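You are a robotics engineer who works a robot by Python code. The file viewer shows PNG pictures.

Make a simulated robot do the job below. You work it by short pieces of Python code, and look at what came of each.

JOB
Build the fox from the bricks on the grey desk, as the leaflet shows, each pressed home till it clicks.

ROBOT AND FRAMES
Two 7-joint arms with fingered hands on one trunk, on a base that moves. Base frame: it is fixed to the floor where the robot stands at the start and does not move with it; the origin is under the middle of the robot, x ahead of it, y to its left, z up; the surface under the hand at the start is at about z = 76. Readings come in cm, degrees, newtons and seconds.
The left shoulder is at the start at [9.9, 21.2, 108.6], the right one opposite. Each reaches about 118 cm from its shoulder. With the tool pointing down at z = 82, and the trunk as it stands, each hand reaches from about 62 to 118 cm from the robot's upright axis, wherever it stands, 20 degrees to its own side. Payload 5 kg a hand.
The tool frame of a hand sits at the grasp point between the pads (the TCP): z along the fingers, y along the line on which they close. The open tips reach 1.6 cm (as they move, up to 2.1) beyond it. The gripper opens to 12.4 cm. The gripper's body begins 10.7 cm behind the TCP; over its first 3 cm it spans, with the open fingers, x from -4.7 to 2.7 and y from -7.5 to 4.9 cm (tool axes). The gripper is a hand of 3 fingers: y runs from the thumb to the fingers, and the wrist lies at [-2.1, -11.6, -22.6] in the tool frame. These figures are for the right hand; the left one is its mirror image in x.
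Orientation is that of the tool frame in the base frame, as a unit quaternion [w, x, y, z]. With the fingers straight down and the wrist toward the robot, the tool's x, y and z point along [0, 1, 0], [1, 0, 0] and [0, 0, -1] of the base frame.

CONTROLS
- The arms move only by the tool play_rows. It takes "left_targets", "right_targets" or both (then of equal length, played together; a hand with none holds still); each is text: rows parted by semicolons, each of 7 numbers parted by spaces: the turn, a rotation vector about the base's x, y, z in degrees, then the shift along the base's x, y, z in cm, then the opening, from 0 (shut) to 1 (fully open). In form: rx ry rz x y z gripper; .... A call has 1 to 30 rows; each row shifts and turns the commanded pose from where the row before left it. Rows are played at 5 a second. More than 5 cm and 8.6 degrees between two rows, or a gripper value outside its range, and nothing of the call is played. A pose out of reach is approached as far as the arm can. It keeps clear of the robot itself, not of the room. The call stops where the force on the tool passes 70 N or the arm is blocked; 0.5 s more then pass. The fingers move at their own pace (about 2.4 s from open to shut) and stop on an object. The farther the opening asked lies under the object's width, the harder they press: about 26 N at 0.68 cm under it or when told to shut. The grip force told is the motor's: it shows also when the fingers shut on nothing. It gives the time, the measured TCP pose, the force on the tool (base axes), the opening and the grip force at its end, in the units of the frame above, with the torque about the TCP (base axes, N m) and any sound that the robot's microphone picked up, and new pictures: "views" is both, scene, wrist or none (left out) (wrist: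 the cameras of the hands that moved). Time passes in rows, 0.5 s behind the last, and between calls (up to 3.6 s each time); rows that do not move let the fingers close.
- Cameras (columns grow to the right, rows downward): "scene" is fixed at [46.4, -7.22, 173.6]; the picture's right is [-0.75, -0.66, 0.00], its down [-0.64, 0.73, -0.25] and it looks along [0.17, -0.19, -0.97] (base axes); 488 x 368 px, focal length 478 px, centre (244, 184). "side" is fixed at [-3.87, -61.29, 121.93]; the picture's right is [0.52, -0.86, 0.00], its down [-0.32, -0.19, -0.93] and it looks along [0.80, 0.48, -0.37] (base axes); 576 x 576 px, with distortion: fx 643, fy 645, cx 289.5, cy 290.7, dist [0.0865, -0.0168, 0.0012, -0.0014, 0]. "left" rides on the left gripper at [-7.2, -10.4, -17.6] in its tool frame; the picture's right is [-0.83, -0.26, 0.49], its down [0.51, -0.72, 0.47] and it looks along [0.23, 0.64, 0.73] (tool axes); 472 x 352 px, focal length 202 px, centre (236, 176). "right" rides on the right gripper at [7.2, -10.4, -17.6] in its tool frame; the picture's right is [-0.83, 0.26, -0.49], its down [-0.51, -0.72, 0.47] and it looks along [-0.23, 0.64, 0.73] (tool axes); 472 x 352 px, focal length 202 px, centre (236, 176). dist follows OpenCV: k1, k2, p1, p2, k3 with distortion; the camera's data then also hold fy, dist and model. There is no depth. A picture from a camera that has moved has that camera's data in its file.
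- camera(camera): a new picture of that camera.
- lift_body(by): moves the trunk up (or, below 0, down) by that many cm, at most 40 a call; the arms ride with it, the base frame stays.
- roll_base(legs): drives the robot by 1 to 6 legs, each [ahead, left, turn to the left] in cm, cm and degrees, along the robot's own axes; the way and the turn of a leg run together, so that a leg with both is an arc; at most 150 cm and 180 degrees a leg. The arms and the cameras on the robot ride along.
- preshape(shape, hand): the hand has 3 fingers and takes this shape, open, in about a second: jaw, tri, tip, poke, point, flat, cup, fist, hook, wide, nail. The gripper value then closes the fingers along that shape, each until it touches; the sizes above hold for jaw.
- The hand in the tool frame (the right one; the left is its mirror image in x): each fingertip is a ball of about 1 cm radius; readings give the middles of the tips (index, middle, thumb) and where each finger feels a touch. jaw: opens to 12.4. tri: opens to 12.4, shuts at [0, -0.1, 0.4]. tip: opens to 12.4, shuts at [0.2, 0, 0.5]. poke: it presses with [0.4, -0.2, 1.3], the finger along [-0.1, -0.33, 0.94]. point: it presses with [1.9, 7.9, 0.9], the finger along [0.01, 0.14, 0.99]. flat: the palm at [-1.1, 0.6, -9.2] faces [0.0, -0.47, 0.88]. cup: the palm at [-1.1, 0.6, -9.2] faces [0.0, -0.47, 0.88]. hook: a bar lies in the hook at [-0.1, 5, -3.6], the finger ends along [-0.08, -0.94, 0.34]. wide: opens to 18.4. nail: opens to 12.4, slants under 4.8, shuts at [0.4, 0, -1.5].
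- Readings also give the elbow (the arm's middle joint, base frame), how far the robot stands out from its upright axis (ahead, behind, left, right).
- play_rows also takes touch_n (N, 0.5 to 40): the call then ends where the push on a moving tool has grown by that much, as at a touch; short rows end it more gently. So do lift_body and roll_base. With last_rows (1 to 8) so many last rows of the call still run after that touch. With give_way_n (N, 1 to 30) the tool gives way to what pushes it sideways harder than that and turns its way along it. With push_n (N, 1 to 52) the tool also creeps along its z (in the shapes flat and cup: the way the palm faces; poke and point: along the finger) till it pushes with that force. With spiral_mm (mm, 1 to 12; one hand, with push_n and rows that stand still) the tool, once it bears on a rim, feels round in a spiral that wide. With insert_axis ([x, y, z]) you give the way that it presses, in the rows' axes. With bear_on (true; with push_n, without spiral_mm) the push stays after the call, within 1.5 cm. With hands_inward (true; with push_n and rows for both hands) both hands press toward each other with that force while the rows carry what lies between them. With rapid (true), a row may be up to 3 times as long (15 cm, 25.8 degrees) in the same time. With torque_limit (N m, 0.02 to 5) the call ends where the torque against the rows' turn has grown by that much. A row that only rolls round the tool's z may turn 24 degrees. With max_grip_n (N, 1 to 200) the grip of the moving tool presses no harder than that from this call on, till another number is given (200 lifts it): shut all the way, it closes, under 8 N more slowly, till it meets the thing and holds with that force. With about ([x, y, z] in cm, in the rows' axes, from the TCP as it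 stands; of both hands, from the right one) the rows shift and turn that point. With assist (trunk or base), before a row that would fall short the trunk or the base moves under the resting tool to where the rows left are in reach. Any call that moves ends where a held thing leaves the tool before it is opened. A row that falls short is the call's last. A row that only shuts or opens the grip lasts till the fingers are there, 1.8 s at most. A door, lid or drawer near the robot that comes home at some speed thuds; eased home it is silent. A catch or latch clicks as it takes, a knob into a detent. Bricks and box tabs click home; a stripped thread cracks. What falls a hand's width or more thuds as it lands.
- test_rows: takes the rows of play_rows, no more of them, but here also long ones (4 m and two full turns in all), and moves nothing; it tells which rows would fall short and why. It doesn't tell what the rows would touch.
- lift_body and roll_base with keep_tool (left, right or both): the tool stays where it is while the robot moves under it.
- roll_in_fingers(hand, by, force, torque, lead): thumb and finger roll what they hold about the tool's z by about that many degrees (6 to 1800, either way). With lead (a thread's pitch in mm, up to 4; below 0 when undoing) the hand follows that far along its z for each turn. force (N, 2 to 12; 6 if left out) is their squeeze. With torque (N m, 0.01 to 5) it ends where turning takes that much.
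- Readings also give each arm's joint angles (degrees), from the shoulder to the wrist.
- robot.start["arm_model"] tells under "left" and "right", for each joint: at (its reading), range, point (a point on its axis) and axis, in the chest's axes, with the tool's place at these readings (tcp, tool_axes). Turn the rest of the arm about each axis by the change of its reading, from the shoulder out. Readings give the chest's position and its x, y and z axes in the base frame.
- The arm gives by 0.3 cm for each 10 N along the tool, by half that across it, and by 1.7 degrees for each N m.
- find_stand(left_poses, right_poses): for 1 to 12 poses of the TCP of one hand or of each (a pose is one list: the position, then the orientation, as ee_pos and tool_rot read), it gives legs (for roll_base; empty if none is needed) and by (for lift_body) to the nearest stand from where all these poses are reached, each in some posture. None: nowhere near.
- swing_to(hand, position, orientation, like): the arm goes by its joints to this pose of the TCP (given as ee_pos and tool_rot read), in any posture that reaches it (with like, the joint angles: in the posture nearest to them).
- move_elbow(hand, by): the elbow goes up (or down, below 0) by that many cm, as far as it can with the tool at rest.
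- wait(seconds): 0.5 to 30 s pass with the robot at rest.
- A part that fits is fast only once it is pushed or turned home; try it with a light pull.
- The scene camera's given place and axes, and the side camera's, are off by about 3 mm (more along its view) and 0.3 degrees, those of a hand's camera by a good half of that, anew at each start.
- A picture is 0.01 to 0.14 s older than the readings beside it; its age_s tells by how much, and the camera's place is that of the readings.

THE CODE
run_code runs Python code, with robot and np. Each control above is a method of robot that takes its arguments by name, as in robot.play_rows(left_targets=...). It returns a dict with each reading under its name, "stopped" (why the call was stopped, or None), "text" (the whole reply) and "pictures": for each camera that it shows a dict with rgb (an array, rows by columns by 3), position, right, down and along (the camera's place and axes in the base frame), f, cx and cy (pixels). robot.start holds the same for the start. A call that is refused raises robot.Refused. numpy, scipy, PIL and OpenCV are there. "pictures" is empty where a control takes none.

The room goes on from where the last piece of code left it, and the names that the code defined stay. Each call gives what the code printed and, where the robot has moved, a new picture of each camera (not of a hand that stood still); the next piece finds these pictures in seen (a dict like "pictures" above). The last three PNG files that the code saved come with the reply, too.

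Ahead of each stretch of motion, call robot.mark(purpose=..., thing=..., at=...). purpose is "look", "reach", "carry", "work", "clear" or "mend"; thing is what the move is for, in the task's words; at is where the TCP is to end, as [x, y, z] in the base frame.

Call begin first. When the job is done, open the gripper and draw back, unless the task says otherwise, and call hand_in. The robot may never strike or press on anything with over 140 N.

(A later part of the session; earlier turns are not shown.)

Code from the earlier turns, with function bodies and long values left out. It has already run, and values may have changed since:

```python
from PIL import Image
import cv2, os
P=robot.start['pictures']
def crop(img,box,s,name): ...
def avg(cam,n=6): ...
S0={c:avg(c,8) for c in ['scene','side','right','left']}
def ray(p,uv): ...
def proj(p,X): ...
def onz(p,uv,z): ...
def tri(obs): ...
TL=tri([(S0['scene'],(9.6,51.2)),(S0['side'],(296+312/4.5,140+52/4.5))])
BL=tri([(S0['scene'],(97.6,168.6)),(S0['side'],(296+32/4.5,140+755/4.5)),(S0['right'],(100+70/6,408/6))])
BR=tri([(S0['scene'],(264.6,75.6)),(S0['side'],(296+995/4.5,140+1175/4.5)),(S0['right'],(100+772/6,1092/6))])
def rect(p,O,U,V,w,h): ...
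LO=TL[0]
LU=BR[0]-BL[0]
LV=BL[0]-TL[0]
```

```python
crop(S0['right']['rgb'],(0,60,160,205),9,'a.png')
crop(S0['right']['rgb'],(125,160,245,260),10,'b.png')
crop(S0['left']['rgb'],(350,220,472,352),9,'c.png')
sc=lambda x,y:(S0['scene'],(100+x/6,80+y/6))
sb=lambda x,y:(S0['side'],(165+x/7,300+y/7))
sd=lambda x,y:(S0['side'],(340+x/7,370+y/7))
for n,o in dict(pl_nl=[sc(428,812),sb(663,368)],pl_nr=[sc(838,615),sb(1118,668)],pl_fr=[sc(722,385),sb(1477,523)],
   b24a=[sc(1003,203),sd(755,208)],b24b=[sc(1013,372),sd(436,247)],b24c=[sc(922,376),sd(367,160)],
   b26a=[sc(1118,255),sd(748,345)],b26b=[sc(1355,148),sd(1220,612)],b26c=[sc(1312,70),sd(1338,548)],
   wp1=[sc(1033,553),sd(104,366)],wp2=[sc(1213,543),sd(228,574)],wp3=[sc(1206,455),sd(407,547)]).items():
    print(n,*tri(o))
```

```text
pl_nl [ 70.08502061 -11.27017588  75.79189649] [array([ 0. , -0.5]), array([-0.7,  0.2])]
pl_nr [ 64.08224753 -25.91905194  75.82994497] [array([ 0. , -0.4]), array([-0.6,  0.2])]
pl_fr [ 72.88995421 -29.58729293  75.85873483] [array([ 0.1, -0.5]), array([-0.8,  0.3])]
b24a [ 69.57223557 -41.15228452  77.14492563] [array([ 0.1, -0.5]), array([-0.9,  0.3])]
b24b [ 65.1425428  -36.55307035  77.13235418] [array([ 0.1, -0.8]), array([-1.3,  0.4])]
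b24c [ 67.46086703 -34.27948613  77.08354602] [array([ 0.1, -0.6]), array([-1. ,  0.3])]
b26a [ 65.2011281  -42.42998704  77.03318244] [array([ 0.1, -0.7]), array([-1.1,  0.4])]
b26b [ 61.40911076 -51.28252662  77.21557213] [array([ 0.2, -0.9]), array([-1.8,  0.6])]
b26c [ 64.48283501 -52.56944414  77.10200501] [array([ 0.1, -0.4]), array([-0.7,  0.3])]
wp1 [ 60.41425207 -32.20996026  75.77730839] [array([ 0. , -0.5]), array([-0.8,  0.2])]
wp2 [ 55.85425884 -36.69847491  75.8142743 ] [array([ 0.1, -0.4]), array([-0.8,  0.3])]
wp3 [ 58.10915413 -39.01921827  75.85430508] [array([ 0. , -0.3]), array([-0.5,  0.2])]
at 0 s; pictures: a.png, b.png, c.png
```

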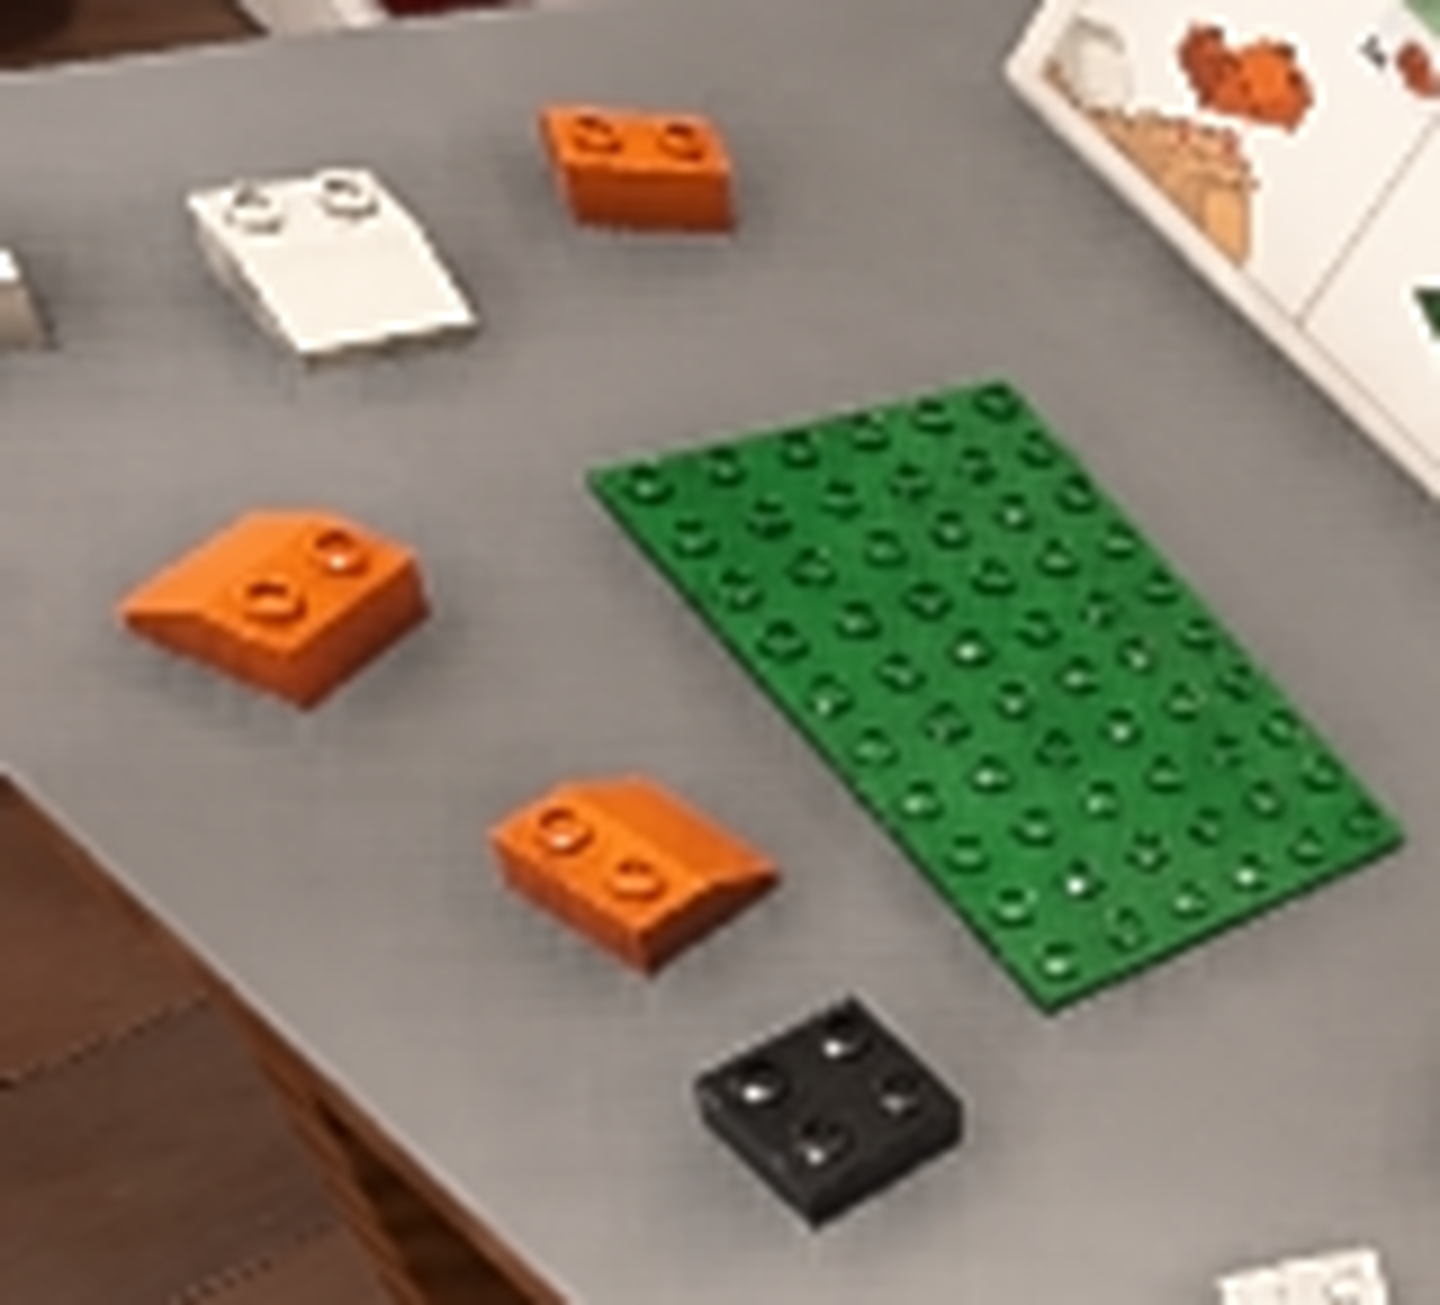

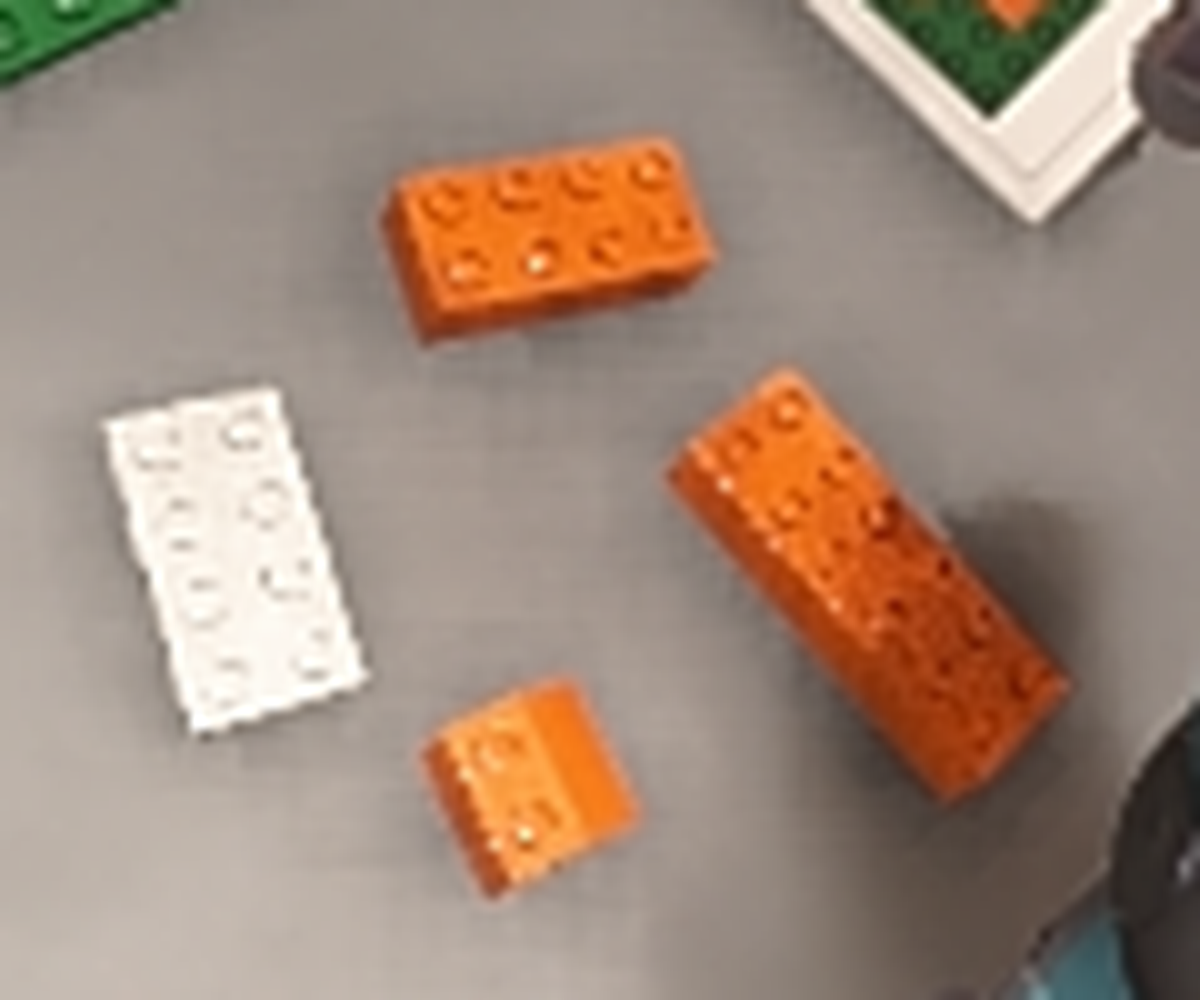

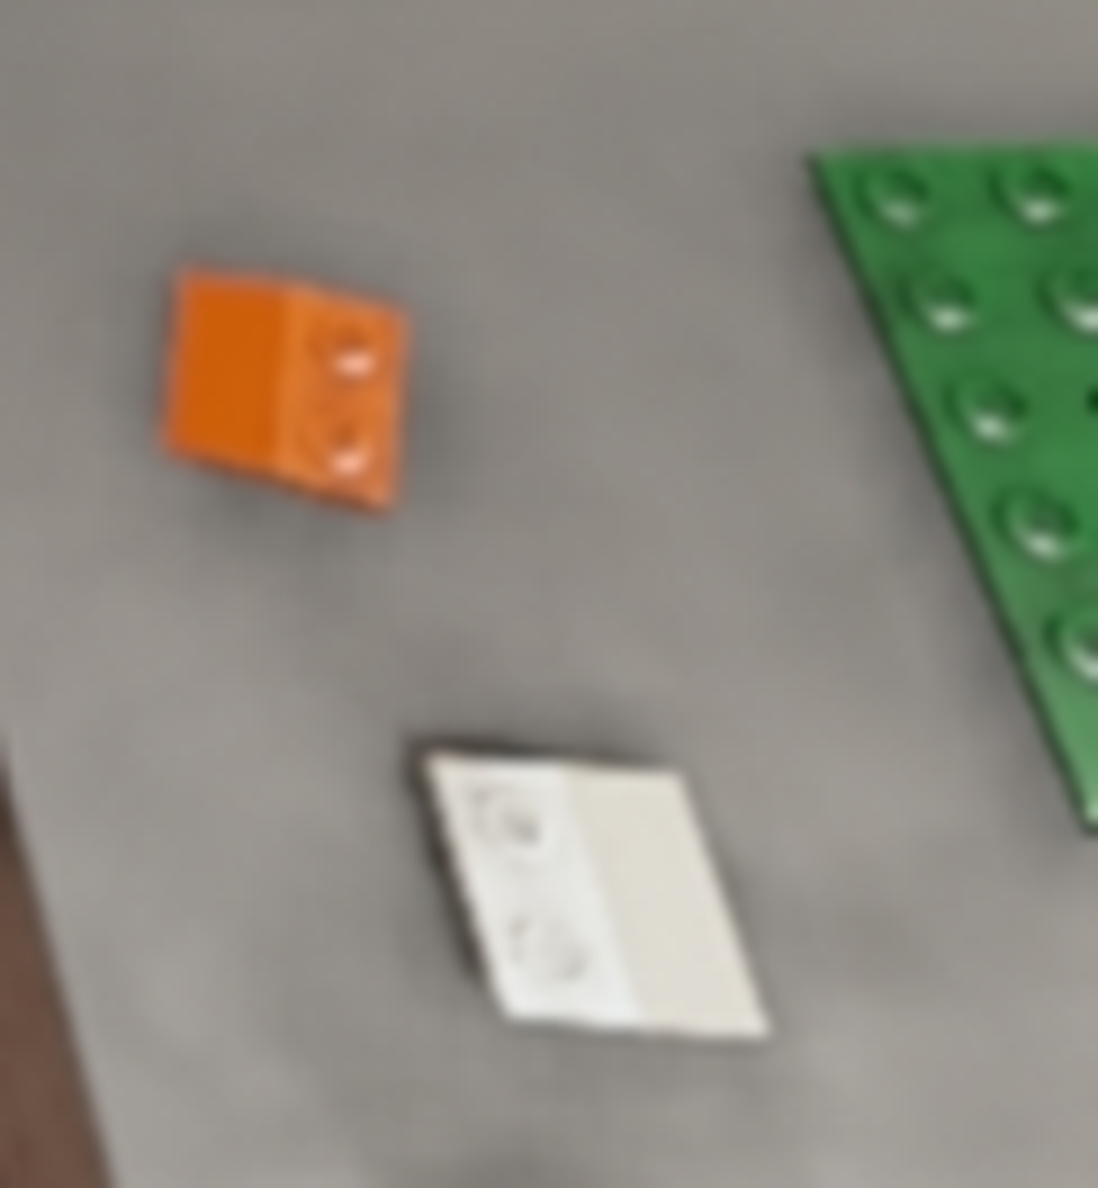

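```python
from scipy.spatial.transform import Rotation as Rot
from scipy.optimize import least_squares
from scipy.ndimage import map_coordinates
PIT=1.6;HB=1.92;HP=0.64;SH=0.36;SR=0.48;GAP=0.02;LIP=0.55
def model(kind):
    nx,ny,h,sl={'base':(10,6,HP,0),'2x6':(6,2,HB,0),'2x4':(4,2,HB,0),'2x2':(2,2,HB,0),'p2x4':(4,2,HP,0),'slope':(2,2,HB,1)}[kind]
    a=nx*PIT/2-GAP;b=ny*PIT/2-GAP
    prof=[(-a,0),(a,0),(a,LIP),(0,h),(-a,h)] if sl else [(-a,0),(a,0),(a,h),(-a,h)]
    n=len(prof)
    V=np.array([(x,-b,z) for x,z in prof]+[(x,b,z) for x,z in prof],float)
    F=[list(range(n)),list(range(2*n-1,n-1,-1))]+[[(i+1)%n,i,i+n,(i+1)%n+n] for i in range(n)]
    N=[];c=V.mean(0)
    for f in F:
        m=np.cross(V[f[1]]-V[f[0]],V[f[2]]-V[f[0]]);m/=np.linalg.norm(m)
        if m@(V[f[0]]-c)<0:m=-m
        N.append(m)
    N=np.array(N);D=np.array([N[i]@V[f[0]] for i,f in enumerate(F)])
    E={}
    for i,f in enumerate(F):
        for k in range(len(f)):E.setdefault(tuple(sorted((f[k],f[(k+1)%len(f)]))),[]).append(i)
    st=np.array([((i-(nx-1)/2)*PIT,(j-(ny-1)/2)*PIT,h) for i in range(1 if sl else nx) for j in range(ny)])
    return dict(V=V,F=F,N=N,D=D,E=E,st=st,h=h,a=a,b=b)
KIND=dict(base='base',b26='2x6',b24='2x4',wp='p2x4',blk='2x2',wb='2x2',ws='slope',o1='slope',o2='slope',o3='slope',o4='slope')
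M={k:model(v) for k,v in KIND.items()}
def Rz(d):return Rot.from_euler('z',d,degrees=True).as_matrix()
def T4(R,t):
    T=np.eye(4);T[:3,:3]=R;T[:3,3]=t;return T
def pose(x,y,z,yaw):return T4(Rz(yaw),[x,y,z])
def ap(T,X):return np.asarray(X,float)@T[:3,:3].T+T[:3,3]
def occluded(C,X,objs,grow=0.0):
    occ=np.zeros(len(X),bool)
    for k,T in objs.items():
        m=M[k];Ti=np.linalg.inv(T);c=ap(Ti,C);x=ap(Ti,X);d=c-x;L=np.linalg.norm(d,axis=1,keepdims=True);d=d/L
        num=(m['D']-0.01)[None]-x@m['N'].T;den=d@m['N'].T
        with np.errstate(all='ignore'):t=num/den
        t0=np.max(np.where(den<0,t,0.03),1);t1=np.min(np.where(den>0,t,1e9),1)
        occ|=t1>np.maximum(t0,0.03)
        for z in np.linspace(0.02,SH,4):
            tt=(m['h']+z-x[:,2])/d[:,2];q=x[:,:2]+d[:,:2]*tt[:,None]
            dd=np.linalg.norm(q[:,None]-m['st'][None,:,:2],axis=2).min(1)
            occ|=(tt>0.01)&(dd<SR+grow)
    return occ
def edgepts(p,k,objs,step=1.0,grow=0.1):
    m=M[k];T=objs[k];c=ap(np.linalg.inv(T),p['position']);vis=(m['N']@c-m['D'])>0
    X=[];Tn=[];sil=[]
    for (i,j),fs in m['E'].items():
        if not vis[fs].any():continue
        uv=proj(p,ap(T,m['V'][[i,j]]));L=np.linalg.norm(uv[1]-uv[0]);n=int(min(L,400)/step)
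        if L<3.5:continue
        s=np.linspace(1.3/L,1-1.3/L,max(n-2,1))
        X+=list(m['V'][i]+s[:,None]*(m['V'][j]-m['V'][i]));t=m['V'][j]-m['V'][i];Tn+=[t/np.linalg.norm(t)]*len(s);sil+=[not vis[fs].all()]*len(s)
    if not X:return np.zeros((0,3)),np.zeros((0,3)),np.zeros(0,bool)
    X=np.array(X);Tn=np.array(Tn);sil=np.array(sil);W=ap(T,X)
    uv=proj(p,W);h,w=p['rgb'].shape[:2]
    ok=~occluded(p['position'],W,objs,grow)&(uv[:,0]>3)&(uv[:,0]<w-3)&(uv[:,1]>3)&(uv[:,1]<h-3)&((W-p['position'])@p['along']>1)
    return X[ok],Tn[ok],sil[ok]
def overlay(p,objs,box,s,name=None,studs=True,extra=None):
    im=np.array(Image.fromarray(p['rgb']).crop(box).resize((int((box[2]-box[0])*s),int((box[3]-box[1])*s)),Image.LANCZOS))
    def dots(W,col):
        for q in (proj(p,W)-box[:2])*s:
            if abs(q).max()<1e4:cv2.circle(im,(int(q[0]),int(q[1])),1,col,-1)
    for k,T in objs.items():
        X,_,_=edgepts(p,k,objs,step=0.8,grow=0)
        if len(X):dots(ap(T,X),(0,255,255))
        if studs:
            a=np.linspace(0,2*np.pi,14,endpoint=False)
            W=ap(T,(M[k]['st'][:,None]+np.stack([SR*np.cos(a),SR*np.sin(a),SH+0*a+0.005],1)[None]).reshape(-1,3))
            W=W[~occluded(p['position'],W,objs)]
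            if len(W):dots(W,(0,80,255))
    if extra is not None:dots(extra,(255,0,255))
    if name:Image.fromarray(im).save(name)
    return im
ZT=75.2
init=dict(base=((578,597),-112.4,HP),b26=((1217,163),-112.5,HB),b24=((962,290),-46,HB),wp=((1120,505),-135.5,HP),blk=((902,722),-106,HB),wb=((294,1108),-120,HB),ws=((271,918),-117,1.5),o1=((137,761),48,1.5),o2=((534,948),94,1.5),o3=((728,800),-6,1.5),o4=((1283,385),-41,1.5))
OB={}
for k,(uv,yaw,h) in init.items():
    X=onz(S0['scene'],sc(*uv)[1],ZT+h)[0];OB[k]=pose(X[0],X[1],ZT,yaw)
def measure(p,k,objs,rng=2.5,mask=None,silonly=False,thr=12):
    X,Tn,sil=edgepts(p,k,objs)
    if silonly:X,Tn=X[sil],Tn[sil]
    if len(X)==0:return None
    T=objs[k];uv=proj(p,ap(T,X));t=proj(p,ap(T,X+0.01*Tn))-uv;t/=np.linalg.norm(t,axis=1,keepdims=True);n=np.stack([-t[:,1],t[:,0]],1)
    s=np.arange(-rng-0.5,rng+0.51,0.125)
    img=p['rgb'].astype(np.float32);prof=0
    for dt in(-0.6,0,0.6):
        q=(uv[:,None]+s[None,:,None]*n[:,None]+dt*t[:,None]-0.5).astype(np.float32)
        prof=prof+cv2.remap(img,q[...,0],q[...,1],cv2.INTER_CUBIC)/3
    g=np.linalg.norm(prof[:,8:]-prof[:,:-8],axis=2);ss=s[4:-4]
    i=np.argmax(g*np.exp(-0.5*(ss/(rng*0.9))**2),1)
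    for _ in range(6):
        ar=np.arange(len(i));l=g[ar,np.maximum(i-1,0)];r=g[ar,np.minimum(i+1,len(ss)-1)];c=g[ar,i]
        i=np.clip(i+np.where((r>c)&(r>=l),1,np.where(l>c,-1,0)),0,len(ss)-1)
    gm=g[np.arange(len(i)),i];ok=(gm>thr)&(i>0)&(i<len(ss)-1)
    if mask is not None:ok&=mask(uv)
    if not ok.any():return None
    return dict(X=X[ok],n=n[ok],uv=(uv+ss[i][:,None]*n)[ok],w=np.clip(gm[ok]/60,0.2,1))
def camadj(p,d):
    # d: shift (cm) and turn (deg) in the camera's own axes
    A=np.stack([p['right'],p['down'],p['along']],1);u,_,vt=np.linalg.svd(A);A=u@vt
    q=dict(p);q['position']=p['position']+A@d[:3];B=A@Rot.from_rotvec(np.radians(d[3:])).as_matrix()
    q['right'],q['down'],q['along']=B.T;return q
CAL={c:np.zeros(6) for c in S0}
SIG=dict(scene=[.3,.3,.5,.3,.3,.3],side=[.3,.3,.5,.3,.3,.3],right=[.17,.17,.25,.17,.17,.17],left=[.17,.17,.25,.17,.17,.17])
def yawof(T):return np.degrees(np.arctan2(T[1,0],T[0,0]))
def bundle(iters=(4,3,2.5,2,1.5,1.5)):
    global ZT
    ks=list(OB);cs=list(S0)
    for rng in iters:
        ms=[(c,k,measure(camadj(S0[c],CAL[c]),k,OB,rng,silonly=rng>2.2)) for c in cs for k in ks];ms=[m for m in ms if m[2]]
        x0=np.r_[ZT,np.concatenate([[OB[k][0,3],OB[k][1,3],yawof(OB[k])] for k in ks]),np.concatenate([CAL[c] for c in cs])]
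        def un(x):
            return {k:pose(x[1+3*i],x[2+3*i],x[0],x[3+3*i]) for i,k in enumerate(ks)},{c:x[1+3*len(ks)+6*i:][:6] for i,c in enumerate(cs)}
        def res(x,det=False):
            o,cal=un(x);ps={c:camadj(S0[c],cal[c]) for c in cs}
            r=[((proj(ps[c],ap(o[k],m['X']))-m['uv'])*m['n']).sum(1) for c,k,m in ms]
            if det:return r
            r=np.concatenate([a*m[2]['w'] for a,m in zip(r,ms)]);r=np.sign(r)*np.sqrt(2*0.4**2*np.log1p(0.5*(r/0.4)**2))/0.6
            return np.r_[r,np.concatenate([cal[c]/SIG[c] for c in cs])]
        s=least_squares(res,x0);o,cal=un(s.x);OB.update(o);CAL.update(cal);ZT=s.x[0]
    r=res(s.x,True)
    for c in cs:print(c,np.round(CAL[c],2),np.round(np.median(np.abs(np.concatenate([a for a,m in zip(r,ms) if m[0]==c]))),2))
    print('ZT',ZT)
    for k in ks:print(k,np.round(OB[k][:2,3],2),round(yawof(OB[k]),1))
bundle()
overlay(camadj(S0['side'],CAL['side']),OB,(165,300,385,430),7,'a.png')
overlay(camadj(S0['side'],CAL['side']),OB,(340,370,545,490),7,'b.png')
overlay(camadj(S0['right'],CAL['right']),OB,(0,60,245,260),6,'c.png');
```

```text
scene [ 0.03  0.   -0.82 -0.19  0.08 -0.09] 0.24
side [-0.17 -0.21 -0.32  0.04 -0.3  -0.01] 0.13
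right [-0.17 -0.14  0.36 -0.11 -0.   -0.23] 0.24
left [ 0.23 -0.03 -0.21  0.11  0.16  0.01] 0.25
ZT 75.68977848762155
base [ 71.02 -20.01] -112.5
b26 [ 64.33 -47.21] -112.3
b24 [ 68.05 -37.4 ] -45.8
wp [ 58.73 -35.3 ] -134.8
blk [ 59.2  -24.01] -108.3
wb [65.75 -0.56] -118.8
ws [70.8  -4.69] -111.6
o1 [78.23 -5.35] 49.2
o2 [63.45 -9.71] 94.4
o3 [ 62.05 -18.02] -6.8
o4 [ 57.28 -42.52] -37.3
at 0 s; pictures: a.png, b.png, c.png
```

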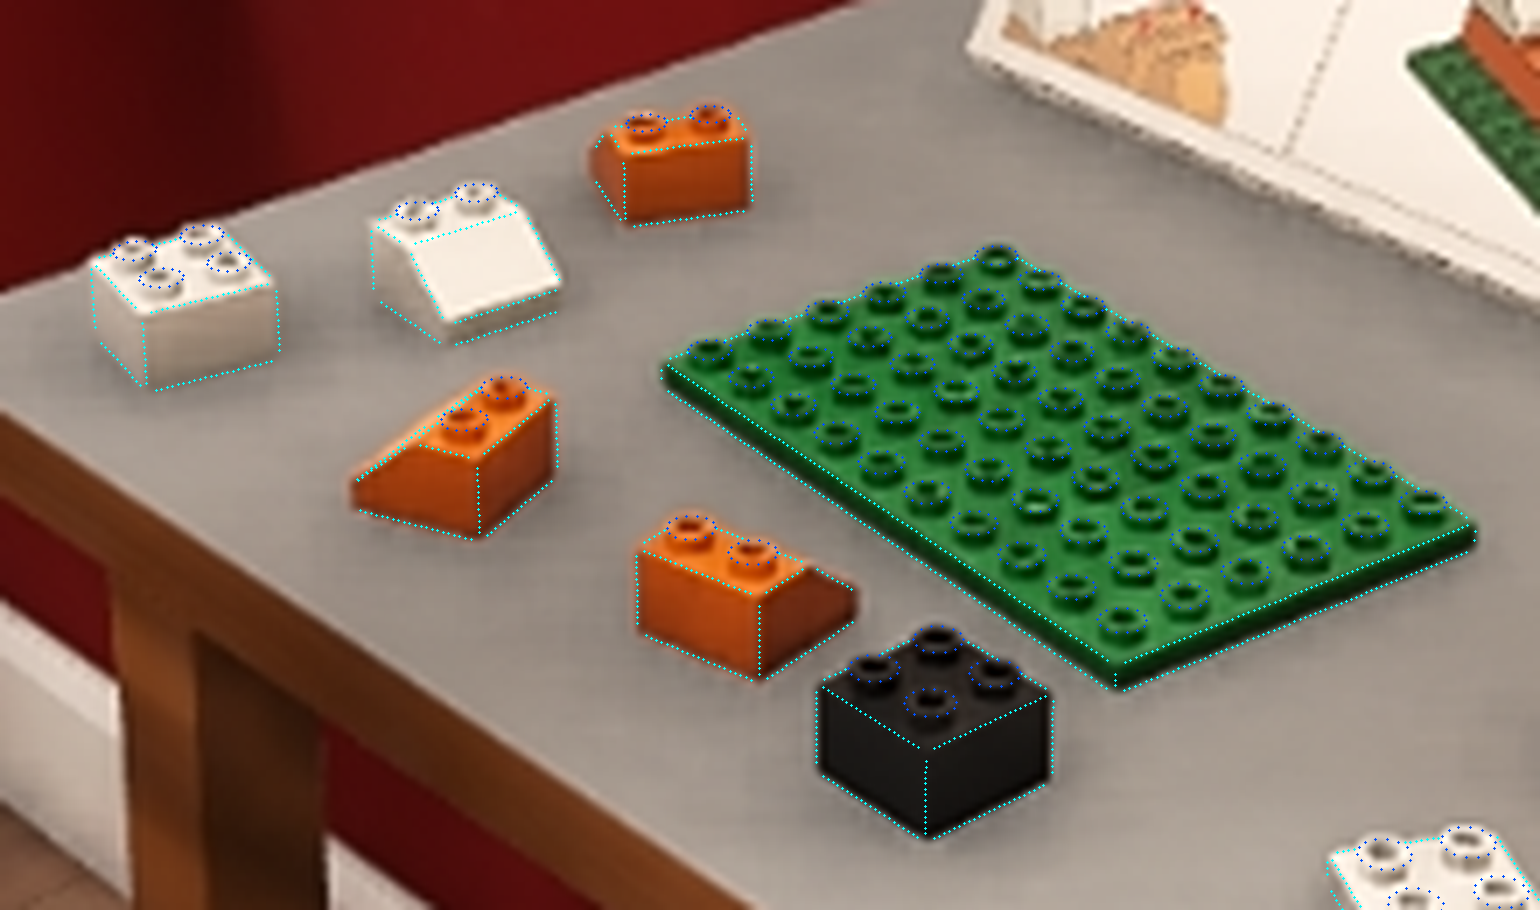

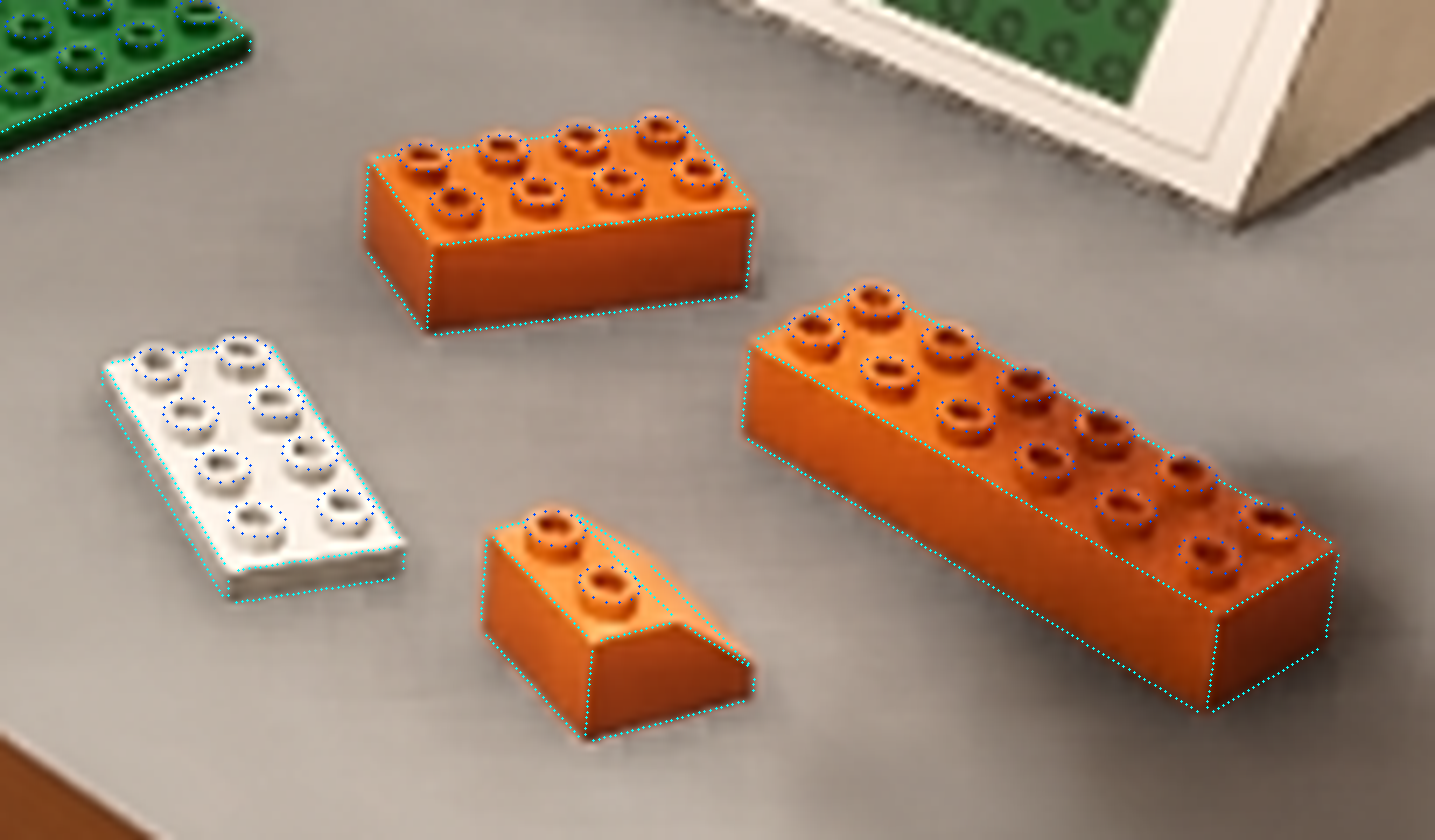

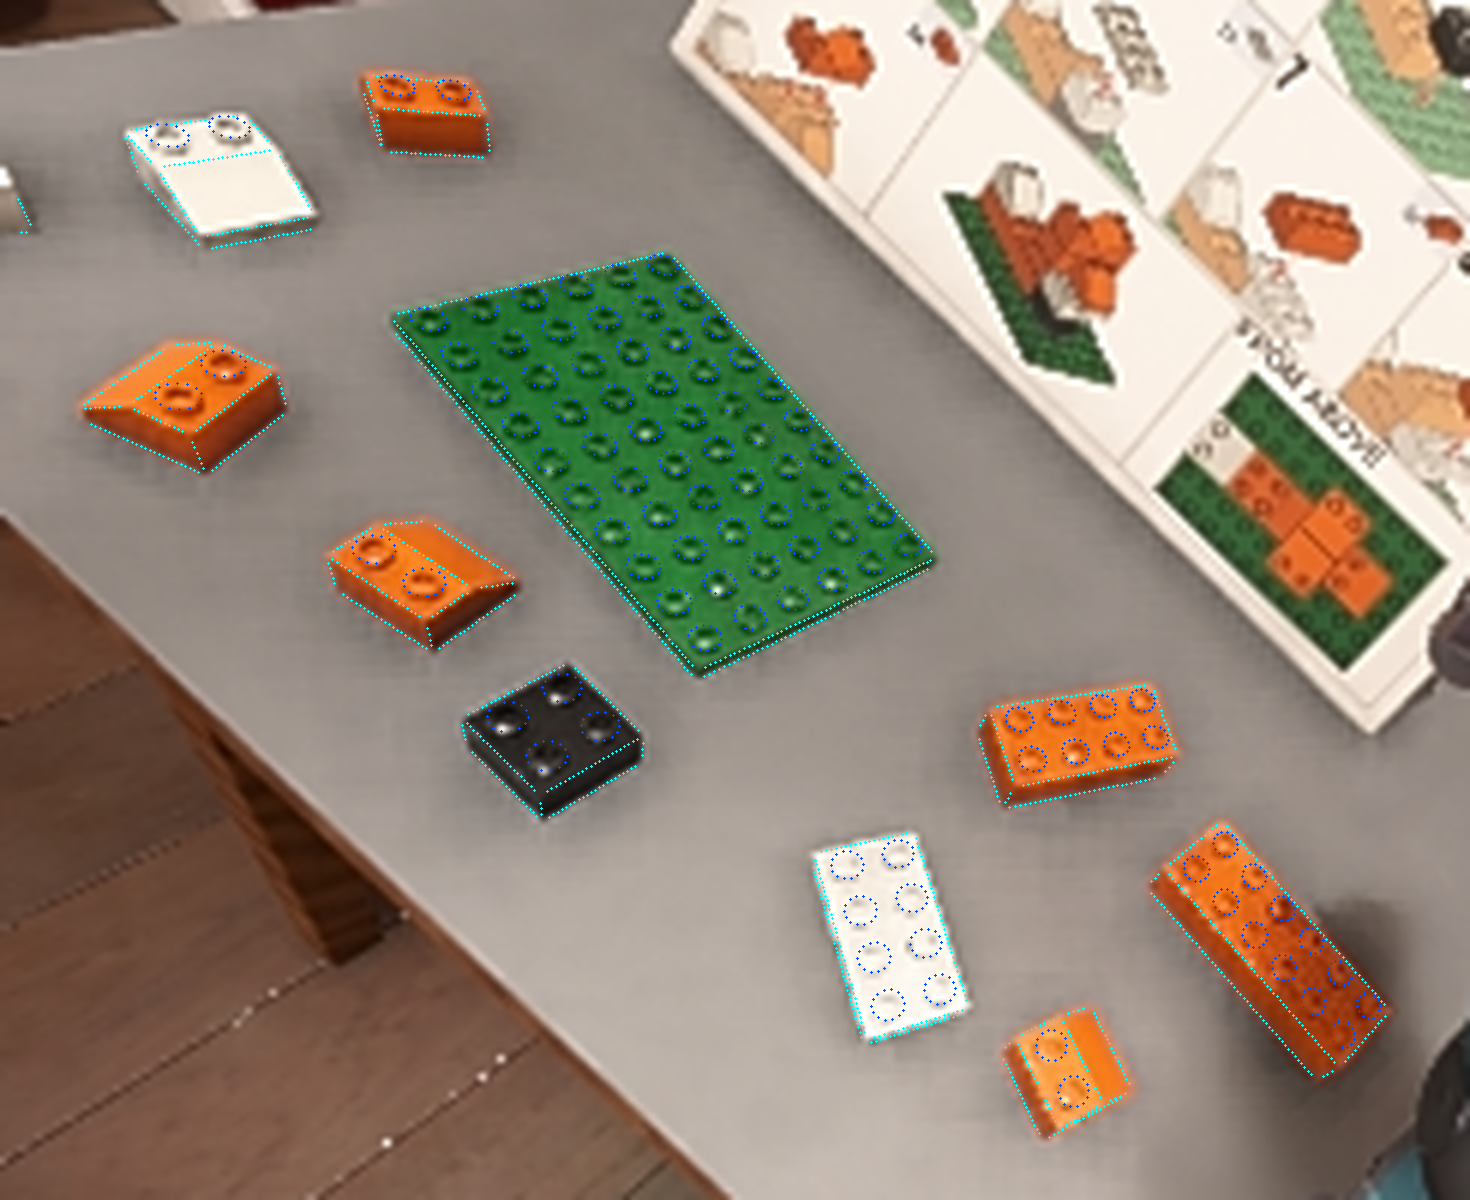

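```python
LIP=0.64;M={k:model(v) for k,v in KIND.items()}
bundle((2,1.5,1.5))
R0=np.array([[0,1,0],[1,0,0],[0,0,-1.]])
def RT(psi):return Rz(psi)@R0
def quat(R):
    q=Rot.from_matrix(R).as_quat();return [q[3],q[0],q[1],q[2]]
def q2R(q):return Rot.from_quat([q[1],q[2],q[3],q[0]]).as_matrix()
LAST=dict(robot.start)
def tcp(h,r=None):
    r=r or LAST;return T4(q2R(r[h+'_tool_rot']),r[h+'_ee_pos'])
def rel(i,j,z,yaw):return pose((i-5)*PIT,(j-3)*PIT,z,yaw)
TG=dict(b26=rel(3,3,HP,0),blk=rel(7,3,HP,0),ws=rel(1,3,HP+HB,0),o1=rel(5,3,HP+HB,180),wb=rel(7,3,HP+HB,0),wp=rel(7,3,HP+2*HB,0),b24=rel(6,3,2*HP+2*HB,90),o4=rel(8,3,2*HP+2*HB,0),o3=rel(6,2,2*HP+3*HB,90),o2=rel(6,4,2*HP+3*HB,-90))
def longrow(Ta,Tb,g):
    rv=Rot.from_matrix(Tb[:3,:3]@Ta[:3,:3].T).as_rotvec(degrees=True)
    return ' '.join('%.3f'%v for v in [*rv,*(Tb[:3,3]-Ta[:3,3]),g])
def test(h,Ts):
    Ts=[tcp(h)]+Ts
    return robot.test_rows(**{h+'_targets':';'.join(longrow(a,b,.5) for a,b in zip(Ts,Ts[1:]))})
def at(T,psi,dz):return T4(RT(psi),T[:3,3]+[0,0,dz])
PSI=dict(b26=(-22.3,-22.5),blk=(-18.3,-22.5),ws=(-21.6,-22.5),o1=(-40.8,-22.5),wb=(-28.8,-22.5),wp=(-44.8,-22.5),b24=(44.2,67.5),o4=(52.7,-22.5),o3=(83.2,67.5),o2=(4.4,67.5))
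for k,(a,b) in PSI.items():
    for h in ['right','left']:
        r=test(h,[at(OB[k],a,12),at(OB[k],a,1.8),at(OB[k],a,10),at(OB['base']@TG[k],b,5),at(OB['base']@TG[k],b,1.8)])
        print(k,h,r['text'])
```

```text
scene [ 0.01  0.02 -0.83 -0.18  0.08 -0.08] 0.24
side [-0.19 -0.21 -0.34  0.03 -0.28  0.01] 0.13
right [-0.16 -0.15  0.36 -0.13 -0.02 -0.22] 0.24
left [ 0.24 -0.03 -0.21  0.09  0.13 -0.01] 0.25
ZT 75.66579590176923
base [ 71.03 -20.01] -112.5
b26 [ 64.32 -47.21] -112.3
b24 [ 68.06 -37.4 ] -45.8
wp [ 58.73 -35.29] -134.8
blk [ 59.21 -24.  ] -108.3
wb [65.76 -0.53] -118.7
ws [70.81 -4.69] -111.6
o1 [78.24 -5.34] 49.5
o2 [63.45 -9.69] 94.8
o3 [ 62.05 -18.  ] -6.9
o4 [ 57.27 -42.51] -37.5
b26 right every row is in reach
right fingertips at the last pose, as now bent (base frame): [[79.2, -18.9, 77.6], [78.3, -21.2, 77.5], [65.6, -14.3, 77.8]]
b26 left left hand would fall short: row 1, 2, 3, 4 (row 1: the arm would meet the other arm; short by 5.7 cm and 2.0 degrees; another posture of the arm reaches the last pose; with assist the robot looks for a place from which the rows are in reach)
left fingertips at the last pose, as now bent (base frame): [[78.5, -20.7, 77.8], [79.4, -18.4, 77.7], [65.6, -14.4, 78.0]]
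blk right every row is in reach
right fingertips at the last pose, as now bent (base frame): [[76.7, -24.8, 77.6], [75.9, -27.2, 77.5], [63.2, -20.2, 77.8]]
blk left every row is in reach
left fingertips at the last pose, as now bent (base frame): [[76.0, -26.6, 77.8], [77.0, -24.3, 77.7], [63.1, -20.3, 78.0]]
ws right every row is in reach
right fingertips at the last pose, as now bent (base frame): [[80.4, -15.9, 79.5], [79.5, -18.3, 79.4], [66.9, -11.3, 79.7]]
ws left every row is in reach
left fingertips at the last pose, as now bent (base frame): [[79.7, -17.8, 79.7], [80.6, -15.4, 79.6], [66.8, -11.5, 79.9]]
o1 right every row is in reach
right fingertips at the last pose, as now bent (base frame): [[78.0, -21.9, 79.5], [77.1, -24.2, 79.4], [64.4, -17.2, 79.7]]
o1 left every row is in reach
left fingertips at the last pose, as now bent (base frame): [[77.2, -23.7, 79.7], [78.2, -21.4, 79.6], [64.4, -17.4, 79.9]]
wb right every row is in reach
right fingertips at the last pose, as now bent (base frame): [[76.7, -24.8, 79.5], [75.9, -27.2, 79.4], [63.2, -20.2, 79.7]]
wb left every row is in reach
left fingertips at the last pose, as now bent (base frame): [[76.0, -26.6, 79.7], [77.0, -24.3, 79.6], [63.1, -20.3, 79.9]]
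wp right every row is in reach
right fingertips at the last pose, as now bent (base frame): [[76.7, -24.8, 81.5], [75.9, -27.2, 81.4], [63.2, -20.2, 81.6]]
wp left every row is in reach
left fingertips at the last pose, as now bent (base frame): [[76.0, -26.6, 81.6], [77.0, -24.3, 81.5], [63.1, -20.3, 81.8]]
b24 right every row is in reach
right fingertips at the last pose, as now bent (base frame): [[72.3, -14.5, 82.1], [74.7, -15.4, 82.0], [67.7, -28.1, 82.3]]
b24 left left hand would fall short: row 1, 2, 3, 4 (row 1: the arm would meet the other arm; short by 5.8 cm and 5.0 degrees; another posture of the arm reaches the last pose; with assist the robot looks for a place from which the rows are in reach)
left fingertips at the last pose, as now bent (base frame): [[73.9, -15.4, 82.3], [71.6, -14.4, 82.2], [67.7, -28.3, 82.5]]
o4 right every row is in reach
right fingertips at the last pose, as now bent (base frame): [[76.1, -26.3, 82.1], [75.3, -28.6, 82.0], [62.6, -21.7, 82.3]]
o4 left left hand would fall short: row 1, 2, 3, 4 (row 1: the arm would meet the other arm; short by 13.3 cm and 12.0 degrees; another posture of the arm reaches the last pose; with assist the robot looks for a place from which the rows are in reach)
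left fingertips at the last pose, as now bent (base frame): [[75.4, -28.1, 82.3], [76.4, -25.8, 82.2], [62.5, -21.8, 82.5]]
o3 right every row is in reach
right fingertips at the last pose, as now bent (base frame): [[70.9, -13.9, 84.0], [73.2, -14.8, 83.9], [66.2, -27.5, 84.2]]
o3 left every row is in reach
left fingertips at the last pose, as now bent (base frame): [[72.5, -14.8, 84.2], [70.2, -13.8, 84.1], [66.2, -27.7, 84.4]]
o2 right every row is in reach
right fingertips at the last pose, as now bent (base frame): [[73.8, -15.2, 84.0], [76.2, -16.0, 83.9], [69.2, -28.7, 84.2]]
o2 left every row is in reach
left fingertips at the last pose, as now bent (base frame): [[75.4, -16.0, 84.2], [73.1, -15.0, 84.1], [69.1, -28.9, 84.4]]
at 0 s; pictures: scene, side
```

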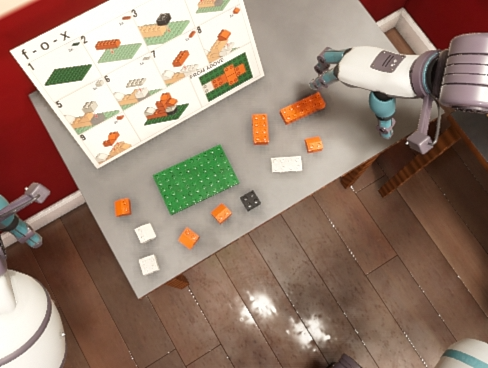

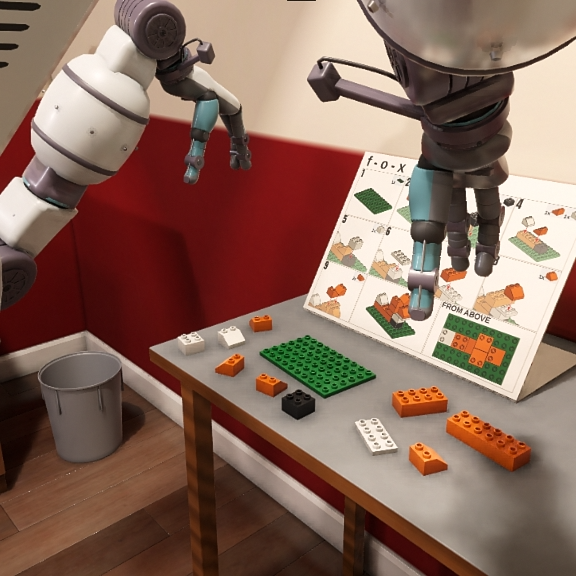

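```python
from scipy.spatial.transform import Slerp
H='right'
GR=[1.0]
def report(r):
    T=tcp(H,r)
    tilt=Rot.from_matrix(T[:3,:3]@RT(psiof(T)).T).as_rotvec(degrees=True)
    print('t',r['t'],'stop',r['stopped'],'pos',np.round(T[:3,3],2),'psi %.1f'%psiof(T),'tilt',np.round(tilt[:2],2),'F',r[H+'_contact_force'],'Tq',r[H+'_ft_torque'],'w',r[H+'_width'],'gf',r[H+'_grasp_force'],'tips',r[H+'_fingertips'])
def psiof(T):return np.degrees(np.arctan2(T[1,1]-T[0,0],T[0,1]+T[1,0]))
def play(rows,full=False,**kw):
    txt=';'.join(' '.join('%.3f'%v for v in r) for r in rows)
    r=robot.play_rows(**{H+'_targets':txt},**kw);LAST.update({k:v for k,v in r.items() if k!='pictures'});GR[0]=rows[-1][6]
    report(r)
    if full:print(r['text'])
    else:
        for l in r['text'].split('\n'):
            if not (l.startswith(('left_','right_','t:','trunk travel','robot x','stands out','chest')) ):print('  ',l)
    return r
def path(pts,Rend=None,g=None,v=3.2,w=6.5,rr=4.0,rot=(0,1),gspan=(0,0.7),T0=None,nmin=2):
    """smooth rows through pts (corners rounded); turn and opening are spread over parts of the way"""
    T0=tcp(H) if T0 is None else T0
    P=[T0[:3,3]]+[np.array(p,float) for p in pts];C=[P[0]]
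    for i in range(1,len(P)-1):
        a,b,c=P[i-1],P[i],P[i+1];la,lc=np.linalg.norm(b-a),np.linalg.norm(c-b)
        ra=min(rr,la*(0.6 if i==1 else 0.5));rc=min(rr,lc*(0.6 if i==len(P)-2 else 0.5))
        A=b+(a-b)/la*ra;B=b+(c-b)/lc*rc
        C+=[(1-t)**2*A+2*t*(1-t)*b+t*t*B for t in np.linspace(0,1,15)]
    C=np.array(C+[P[-1]]);s=np.r_[0,np.cumsum(np.linalg.norm(np.diff(C,axis=0),axis=1)+1e-9)];L=s[-1]
    Rend=T0[:3,:3] if Rend is None else Rend
    rv=Rot.from_matrix(Rend@T0[:3,:3].T).as_rotvec(degrees=True);g0=GR[0];g=g0 if g is None else g
    for n in range(nmin,31):
        t=np.linspace(0,1,n+1);u=0.75*(0.5-0.5*np.cos(np.pi*t))+0.25*t
        X=np.stack([np.interp(u*L,s,C[:,k]) for k in range(3)],1)
        f=np.clip((t-rot[0])/(rot[1]-rot[0]),0,1);f=0.5*f+0.5*(0.5-0.5*np.cos(np.pi*f))
        dX=np.diff(X,axis=0);df=np.diff(f)
        if np.linalg.norm(dX,axis=1).max()<=v and df.max()*np.linalg.norm(rv)<=w:break
    gg=g0+(g-g0)*np.clip((t[1:]-gspan[0])/(gspan[1]-gspan[0]),0,1)
    return [[*(rv*df[i]),*dX[i],gg[i]] for i in range(n)]
c=OB['b26'][:3,3]
robot.mark(purpose='reach',thing='orange 2x6 brick',at=[c[0],c[1],ZT+2.0])
rows=path([[c[0],c[1],ZT+13],[c[0],c[1],ZT+6.5]],RT(-22.3),g=0.42,gspan=(0,0.6))
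print(len(rows))
r=play(rows,full=True)
```

```text
10
t 2.5 stop None pos [ 64.11 -47.11  82.28] psi -22.4 tilt [-0.03 -0.16] F [-0.6, 0.4, 0.1] Tq [0.02, -0.01, -0.03] w 5.12 gf 0.1 tips [[0.88, 3.64, 0.52], [-1.59, 3.67, 0.54], [-0.03, -3.7, 0.35]]
t: 2.5
left_ee_pos: [84.24, 6.95, 100.51]
left_tool_rot: [0.0, 0.708, 0.707, 0.0]
left_contact_force: [0.3, 0.1, 0.1]
left_ft_torque: [-0.02, 0.02, -0.02]
left_width: 12.4
left_grasp_force: 0.1
left_shape: jaw
left_fingertips: [[-0.84, 7.1, 0.41], [1.68, 7.1, 0.53], [0.03, -7.21, 0.19]]
left_joint angles: [97.4, 10.6, -25.8, 98.5, 21.3, -115.1, 29.9]
left_elbow: [52.93, 28.63, 88.34]
right_ee_pos: [64.11, -47.11, 82.28]
right_tool_rot: [0.001, 0.831, 0.556, 0.001]
right_contact_force: [-0.6, 0.4, 0.1]
right_ft_torque: [0.02, -0.01, -0.03]
right_width: 5.12
right_grasp_force: 0.1
right_shape: jaw
right_fingertips: [[0.88, 3.64, 0.52], [-1.59, 3.67, 0.54], [-0.03, -3.7, 0.35]]
right_joint angles: [18.0, 114.6, -1.4, 124.9, 55.0, -47.8, 85.4]
right_elbow: [19.28, -64.72, 126.04]
right joints allow a turn about the tool's z of: [130.0, -30.0]
trunk travel left (down, up): [-27.5, 28.8]
robot x, y, heading: [-0.24, -0.22, -0.1]
stands out: [93.8, 29.7, 36.5, 74.2]
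chest position: [8.19, -0.02, 109.74]
chest axes: [[0.8071, -0.0001, -0.5905], [0.0001, 1.0, 0.0], [0.5905, 0.0, 0.8071]]
at 3 s; pictures: scene, right, side
```

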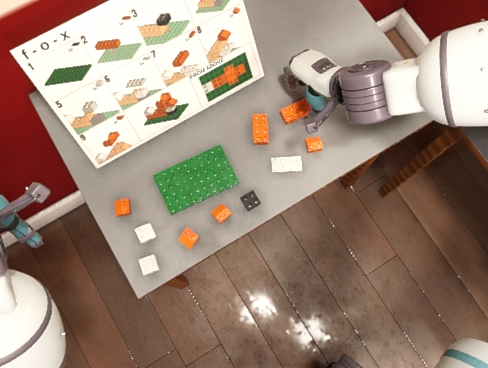

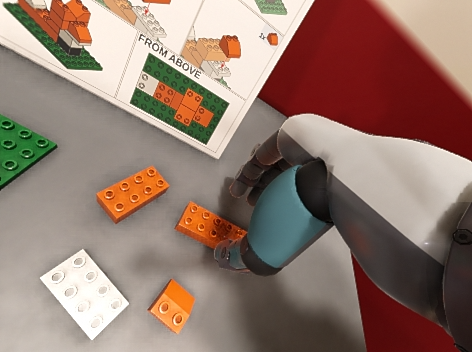

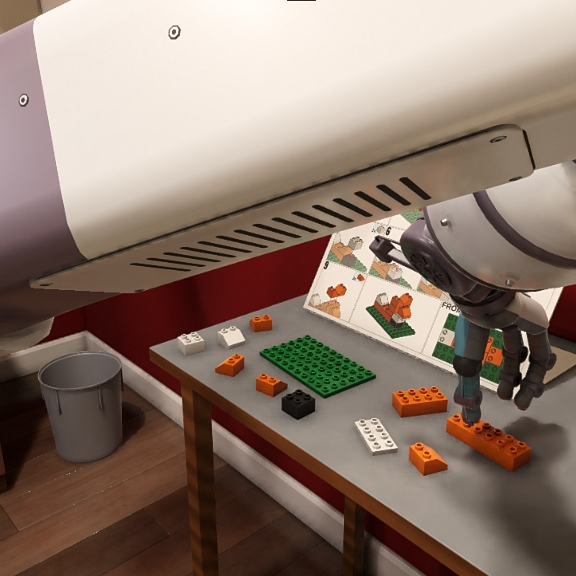

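```python
def snap(cam,n=3):
    rs=[robot.camera(camera=cam) for i in range(n)]
    p=dict(rs[-1]['pictures'][cam]);p['rgb']=np.mean([q['pictures'][cam]['rgb'].astype(float) for q in rs],0).round().astype(np.uint8)
    LAST.update({k:v for k,v in rs[-1].items() if k not in('pictures','text')})
    p['tcp']=tcp(H);p['tips']=np.array(LAST[H+'_fingertips']);p['cam']=cam
    return p,rs[-1]
p1,rr_=snap('right');print(rr_.keys());print(p1['tcp'].round(3),p1['position'])
def camT(p):
    A=np.stack([p['right'],p['down'],p['along']],1);return T4(A,p['position'])
print(np.linalg.inv(p1['tcp'])@camT(p1)); print(np.linalg.inv(tcp('right',robot.start))@camT(S0['right']))
overlay(camadj(p1,CAL['right']),OB,(0,100,280,352),5,'a.png',extra=ap(p1['tcp'],p1['tips']));
```

```text
dict_keys(['stopped', 'text', 'taken', 'pictures'])
[[ 3.820e-01  9.240e-01  3.000e-03  6.411e+01]
 [ 9.240e-01 -3.820e-01 -1.000e-03 -4.711e+01]
 [ 1.000e-03  3.000e-03 -1.000e+00  8.228e+01]
 [ 0.000e+00  0.000e+00  0.000e+00  1.000e+00]] [ 57.27 -36.59  99.77]
[[ -0.82983417  -0.50784407  -0.23128265   7.12407533]
 [  0.26265094  -0.7209892    0.64111479 -10.28780917]
 [ -0.4923297    0.47132186   0.73165467 -17.51469763]
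 [  0.           0.           0.           1.        ]]
[[ -0.83089589  -0.50633159  -0.23086576   7.29525066]
 [  0.26080411  -0.72083159   0.64233424 -10.45474934]
 [ -0.49159463   0.47343668   0.73091947 -17.49556613]
 [  0.           0.           0.           1.        ]]
at 3 s; pictures: a.png
```

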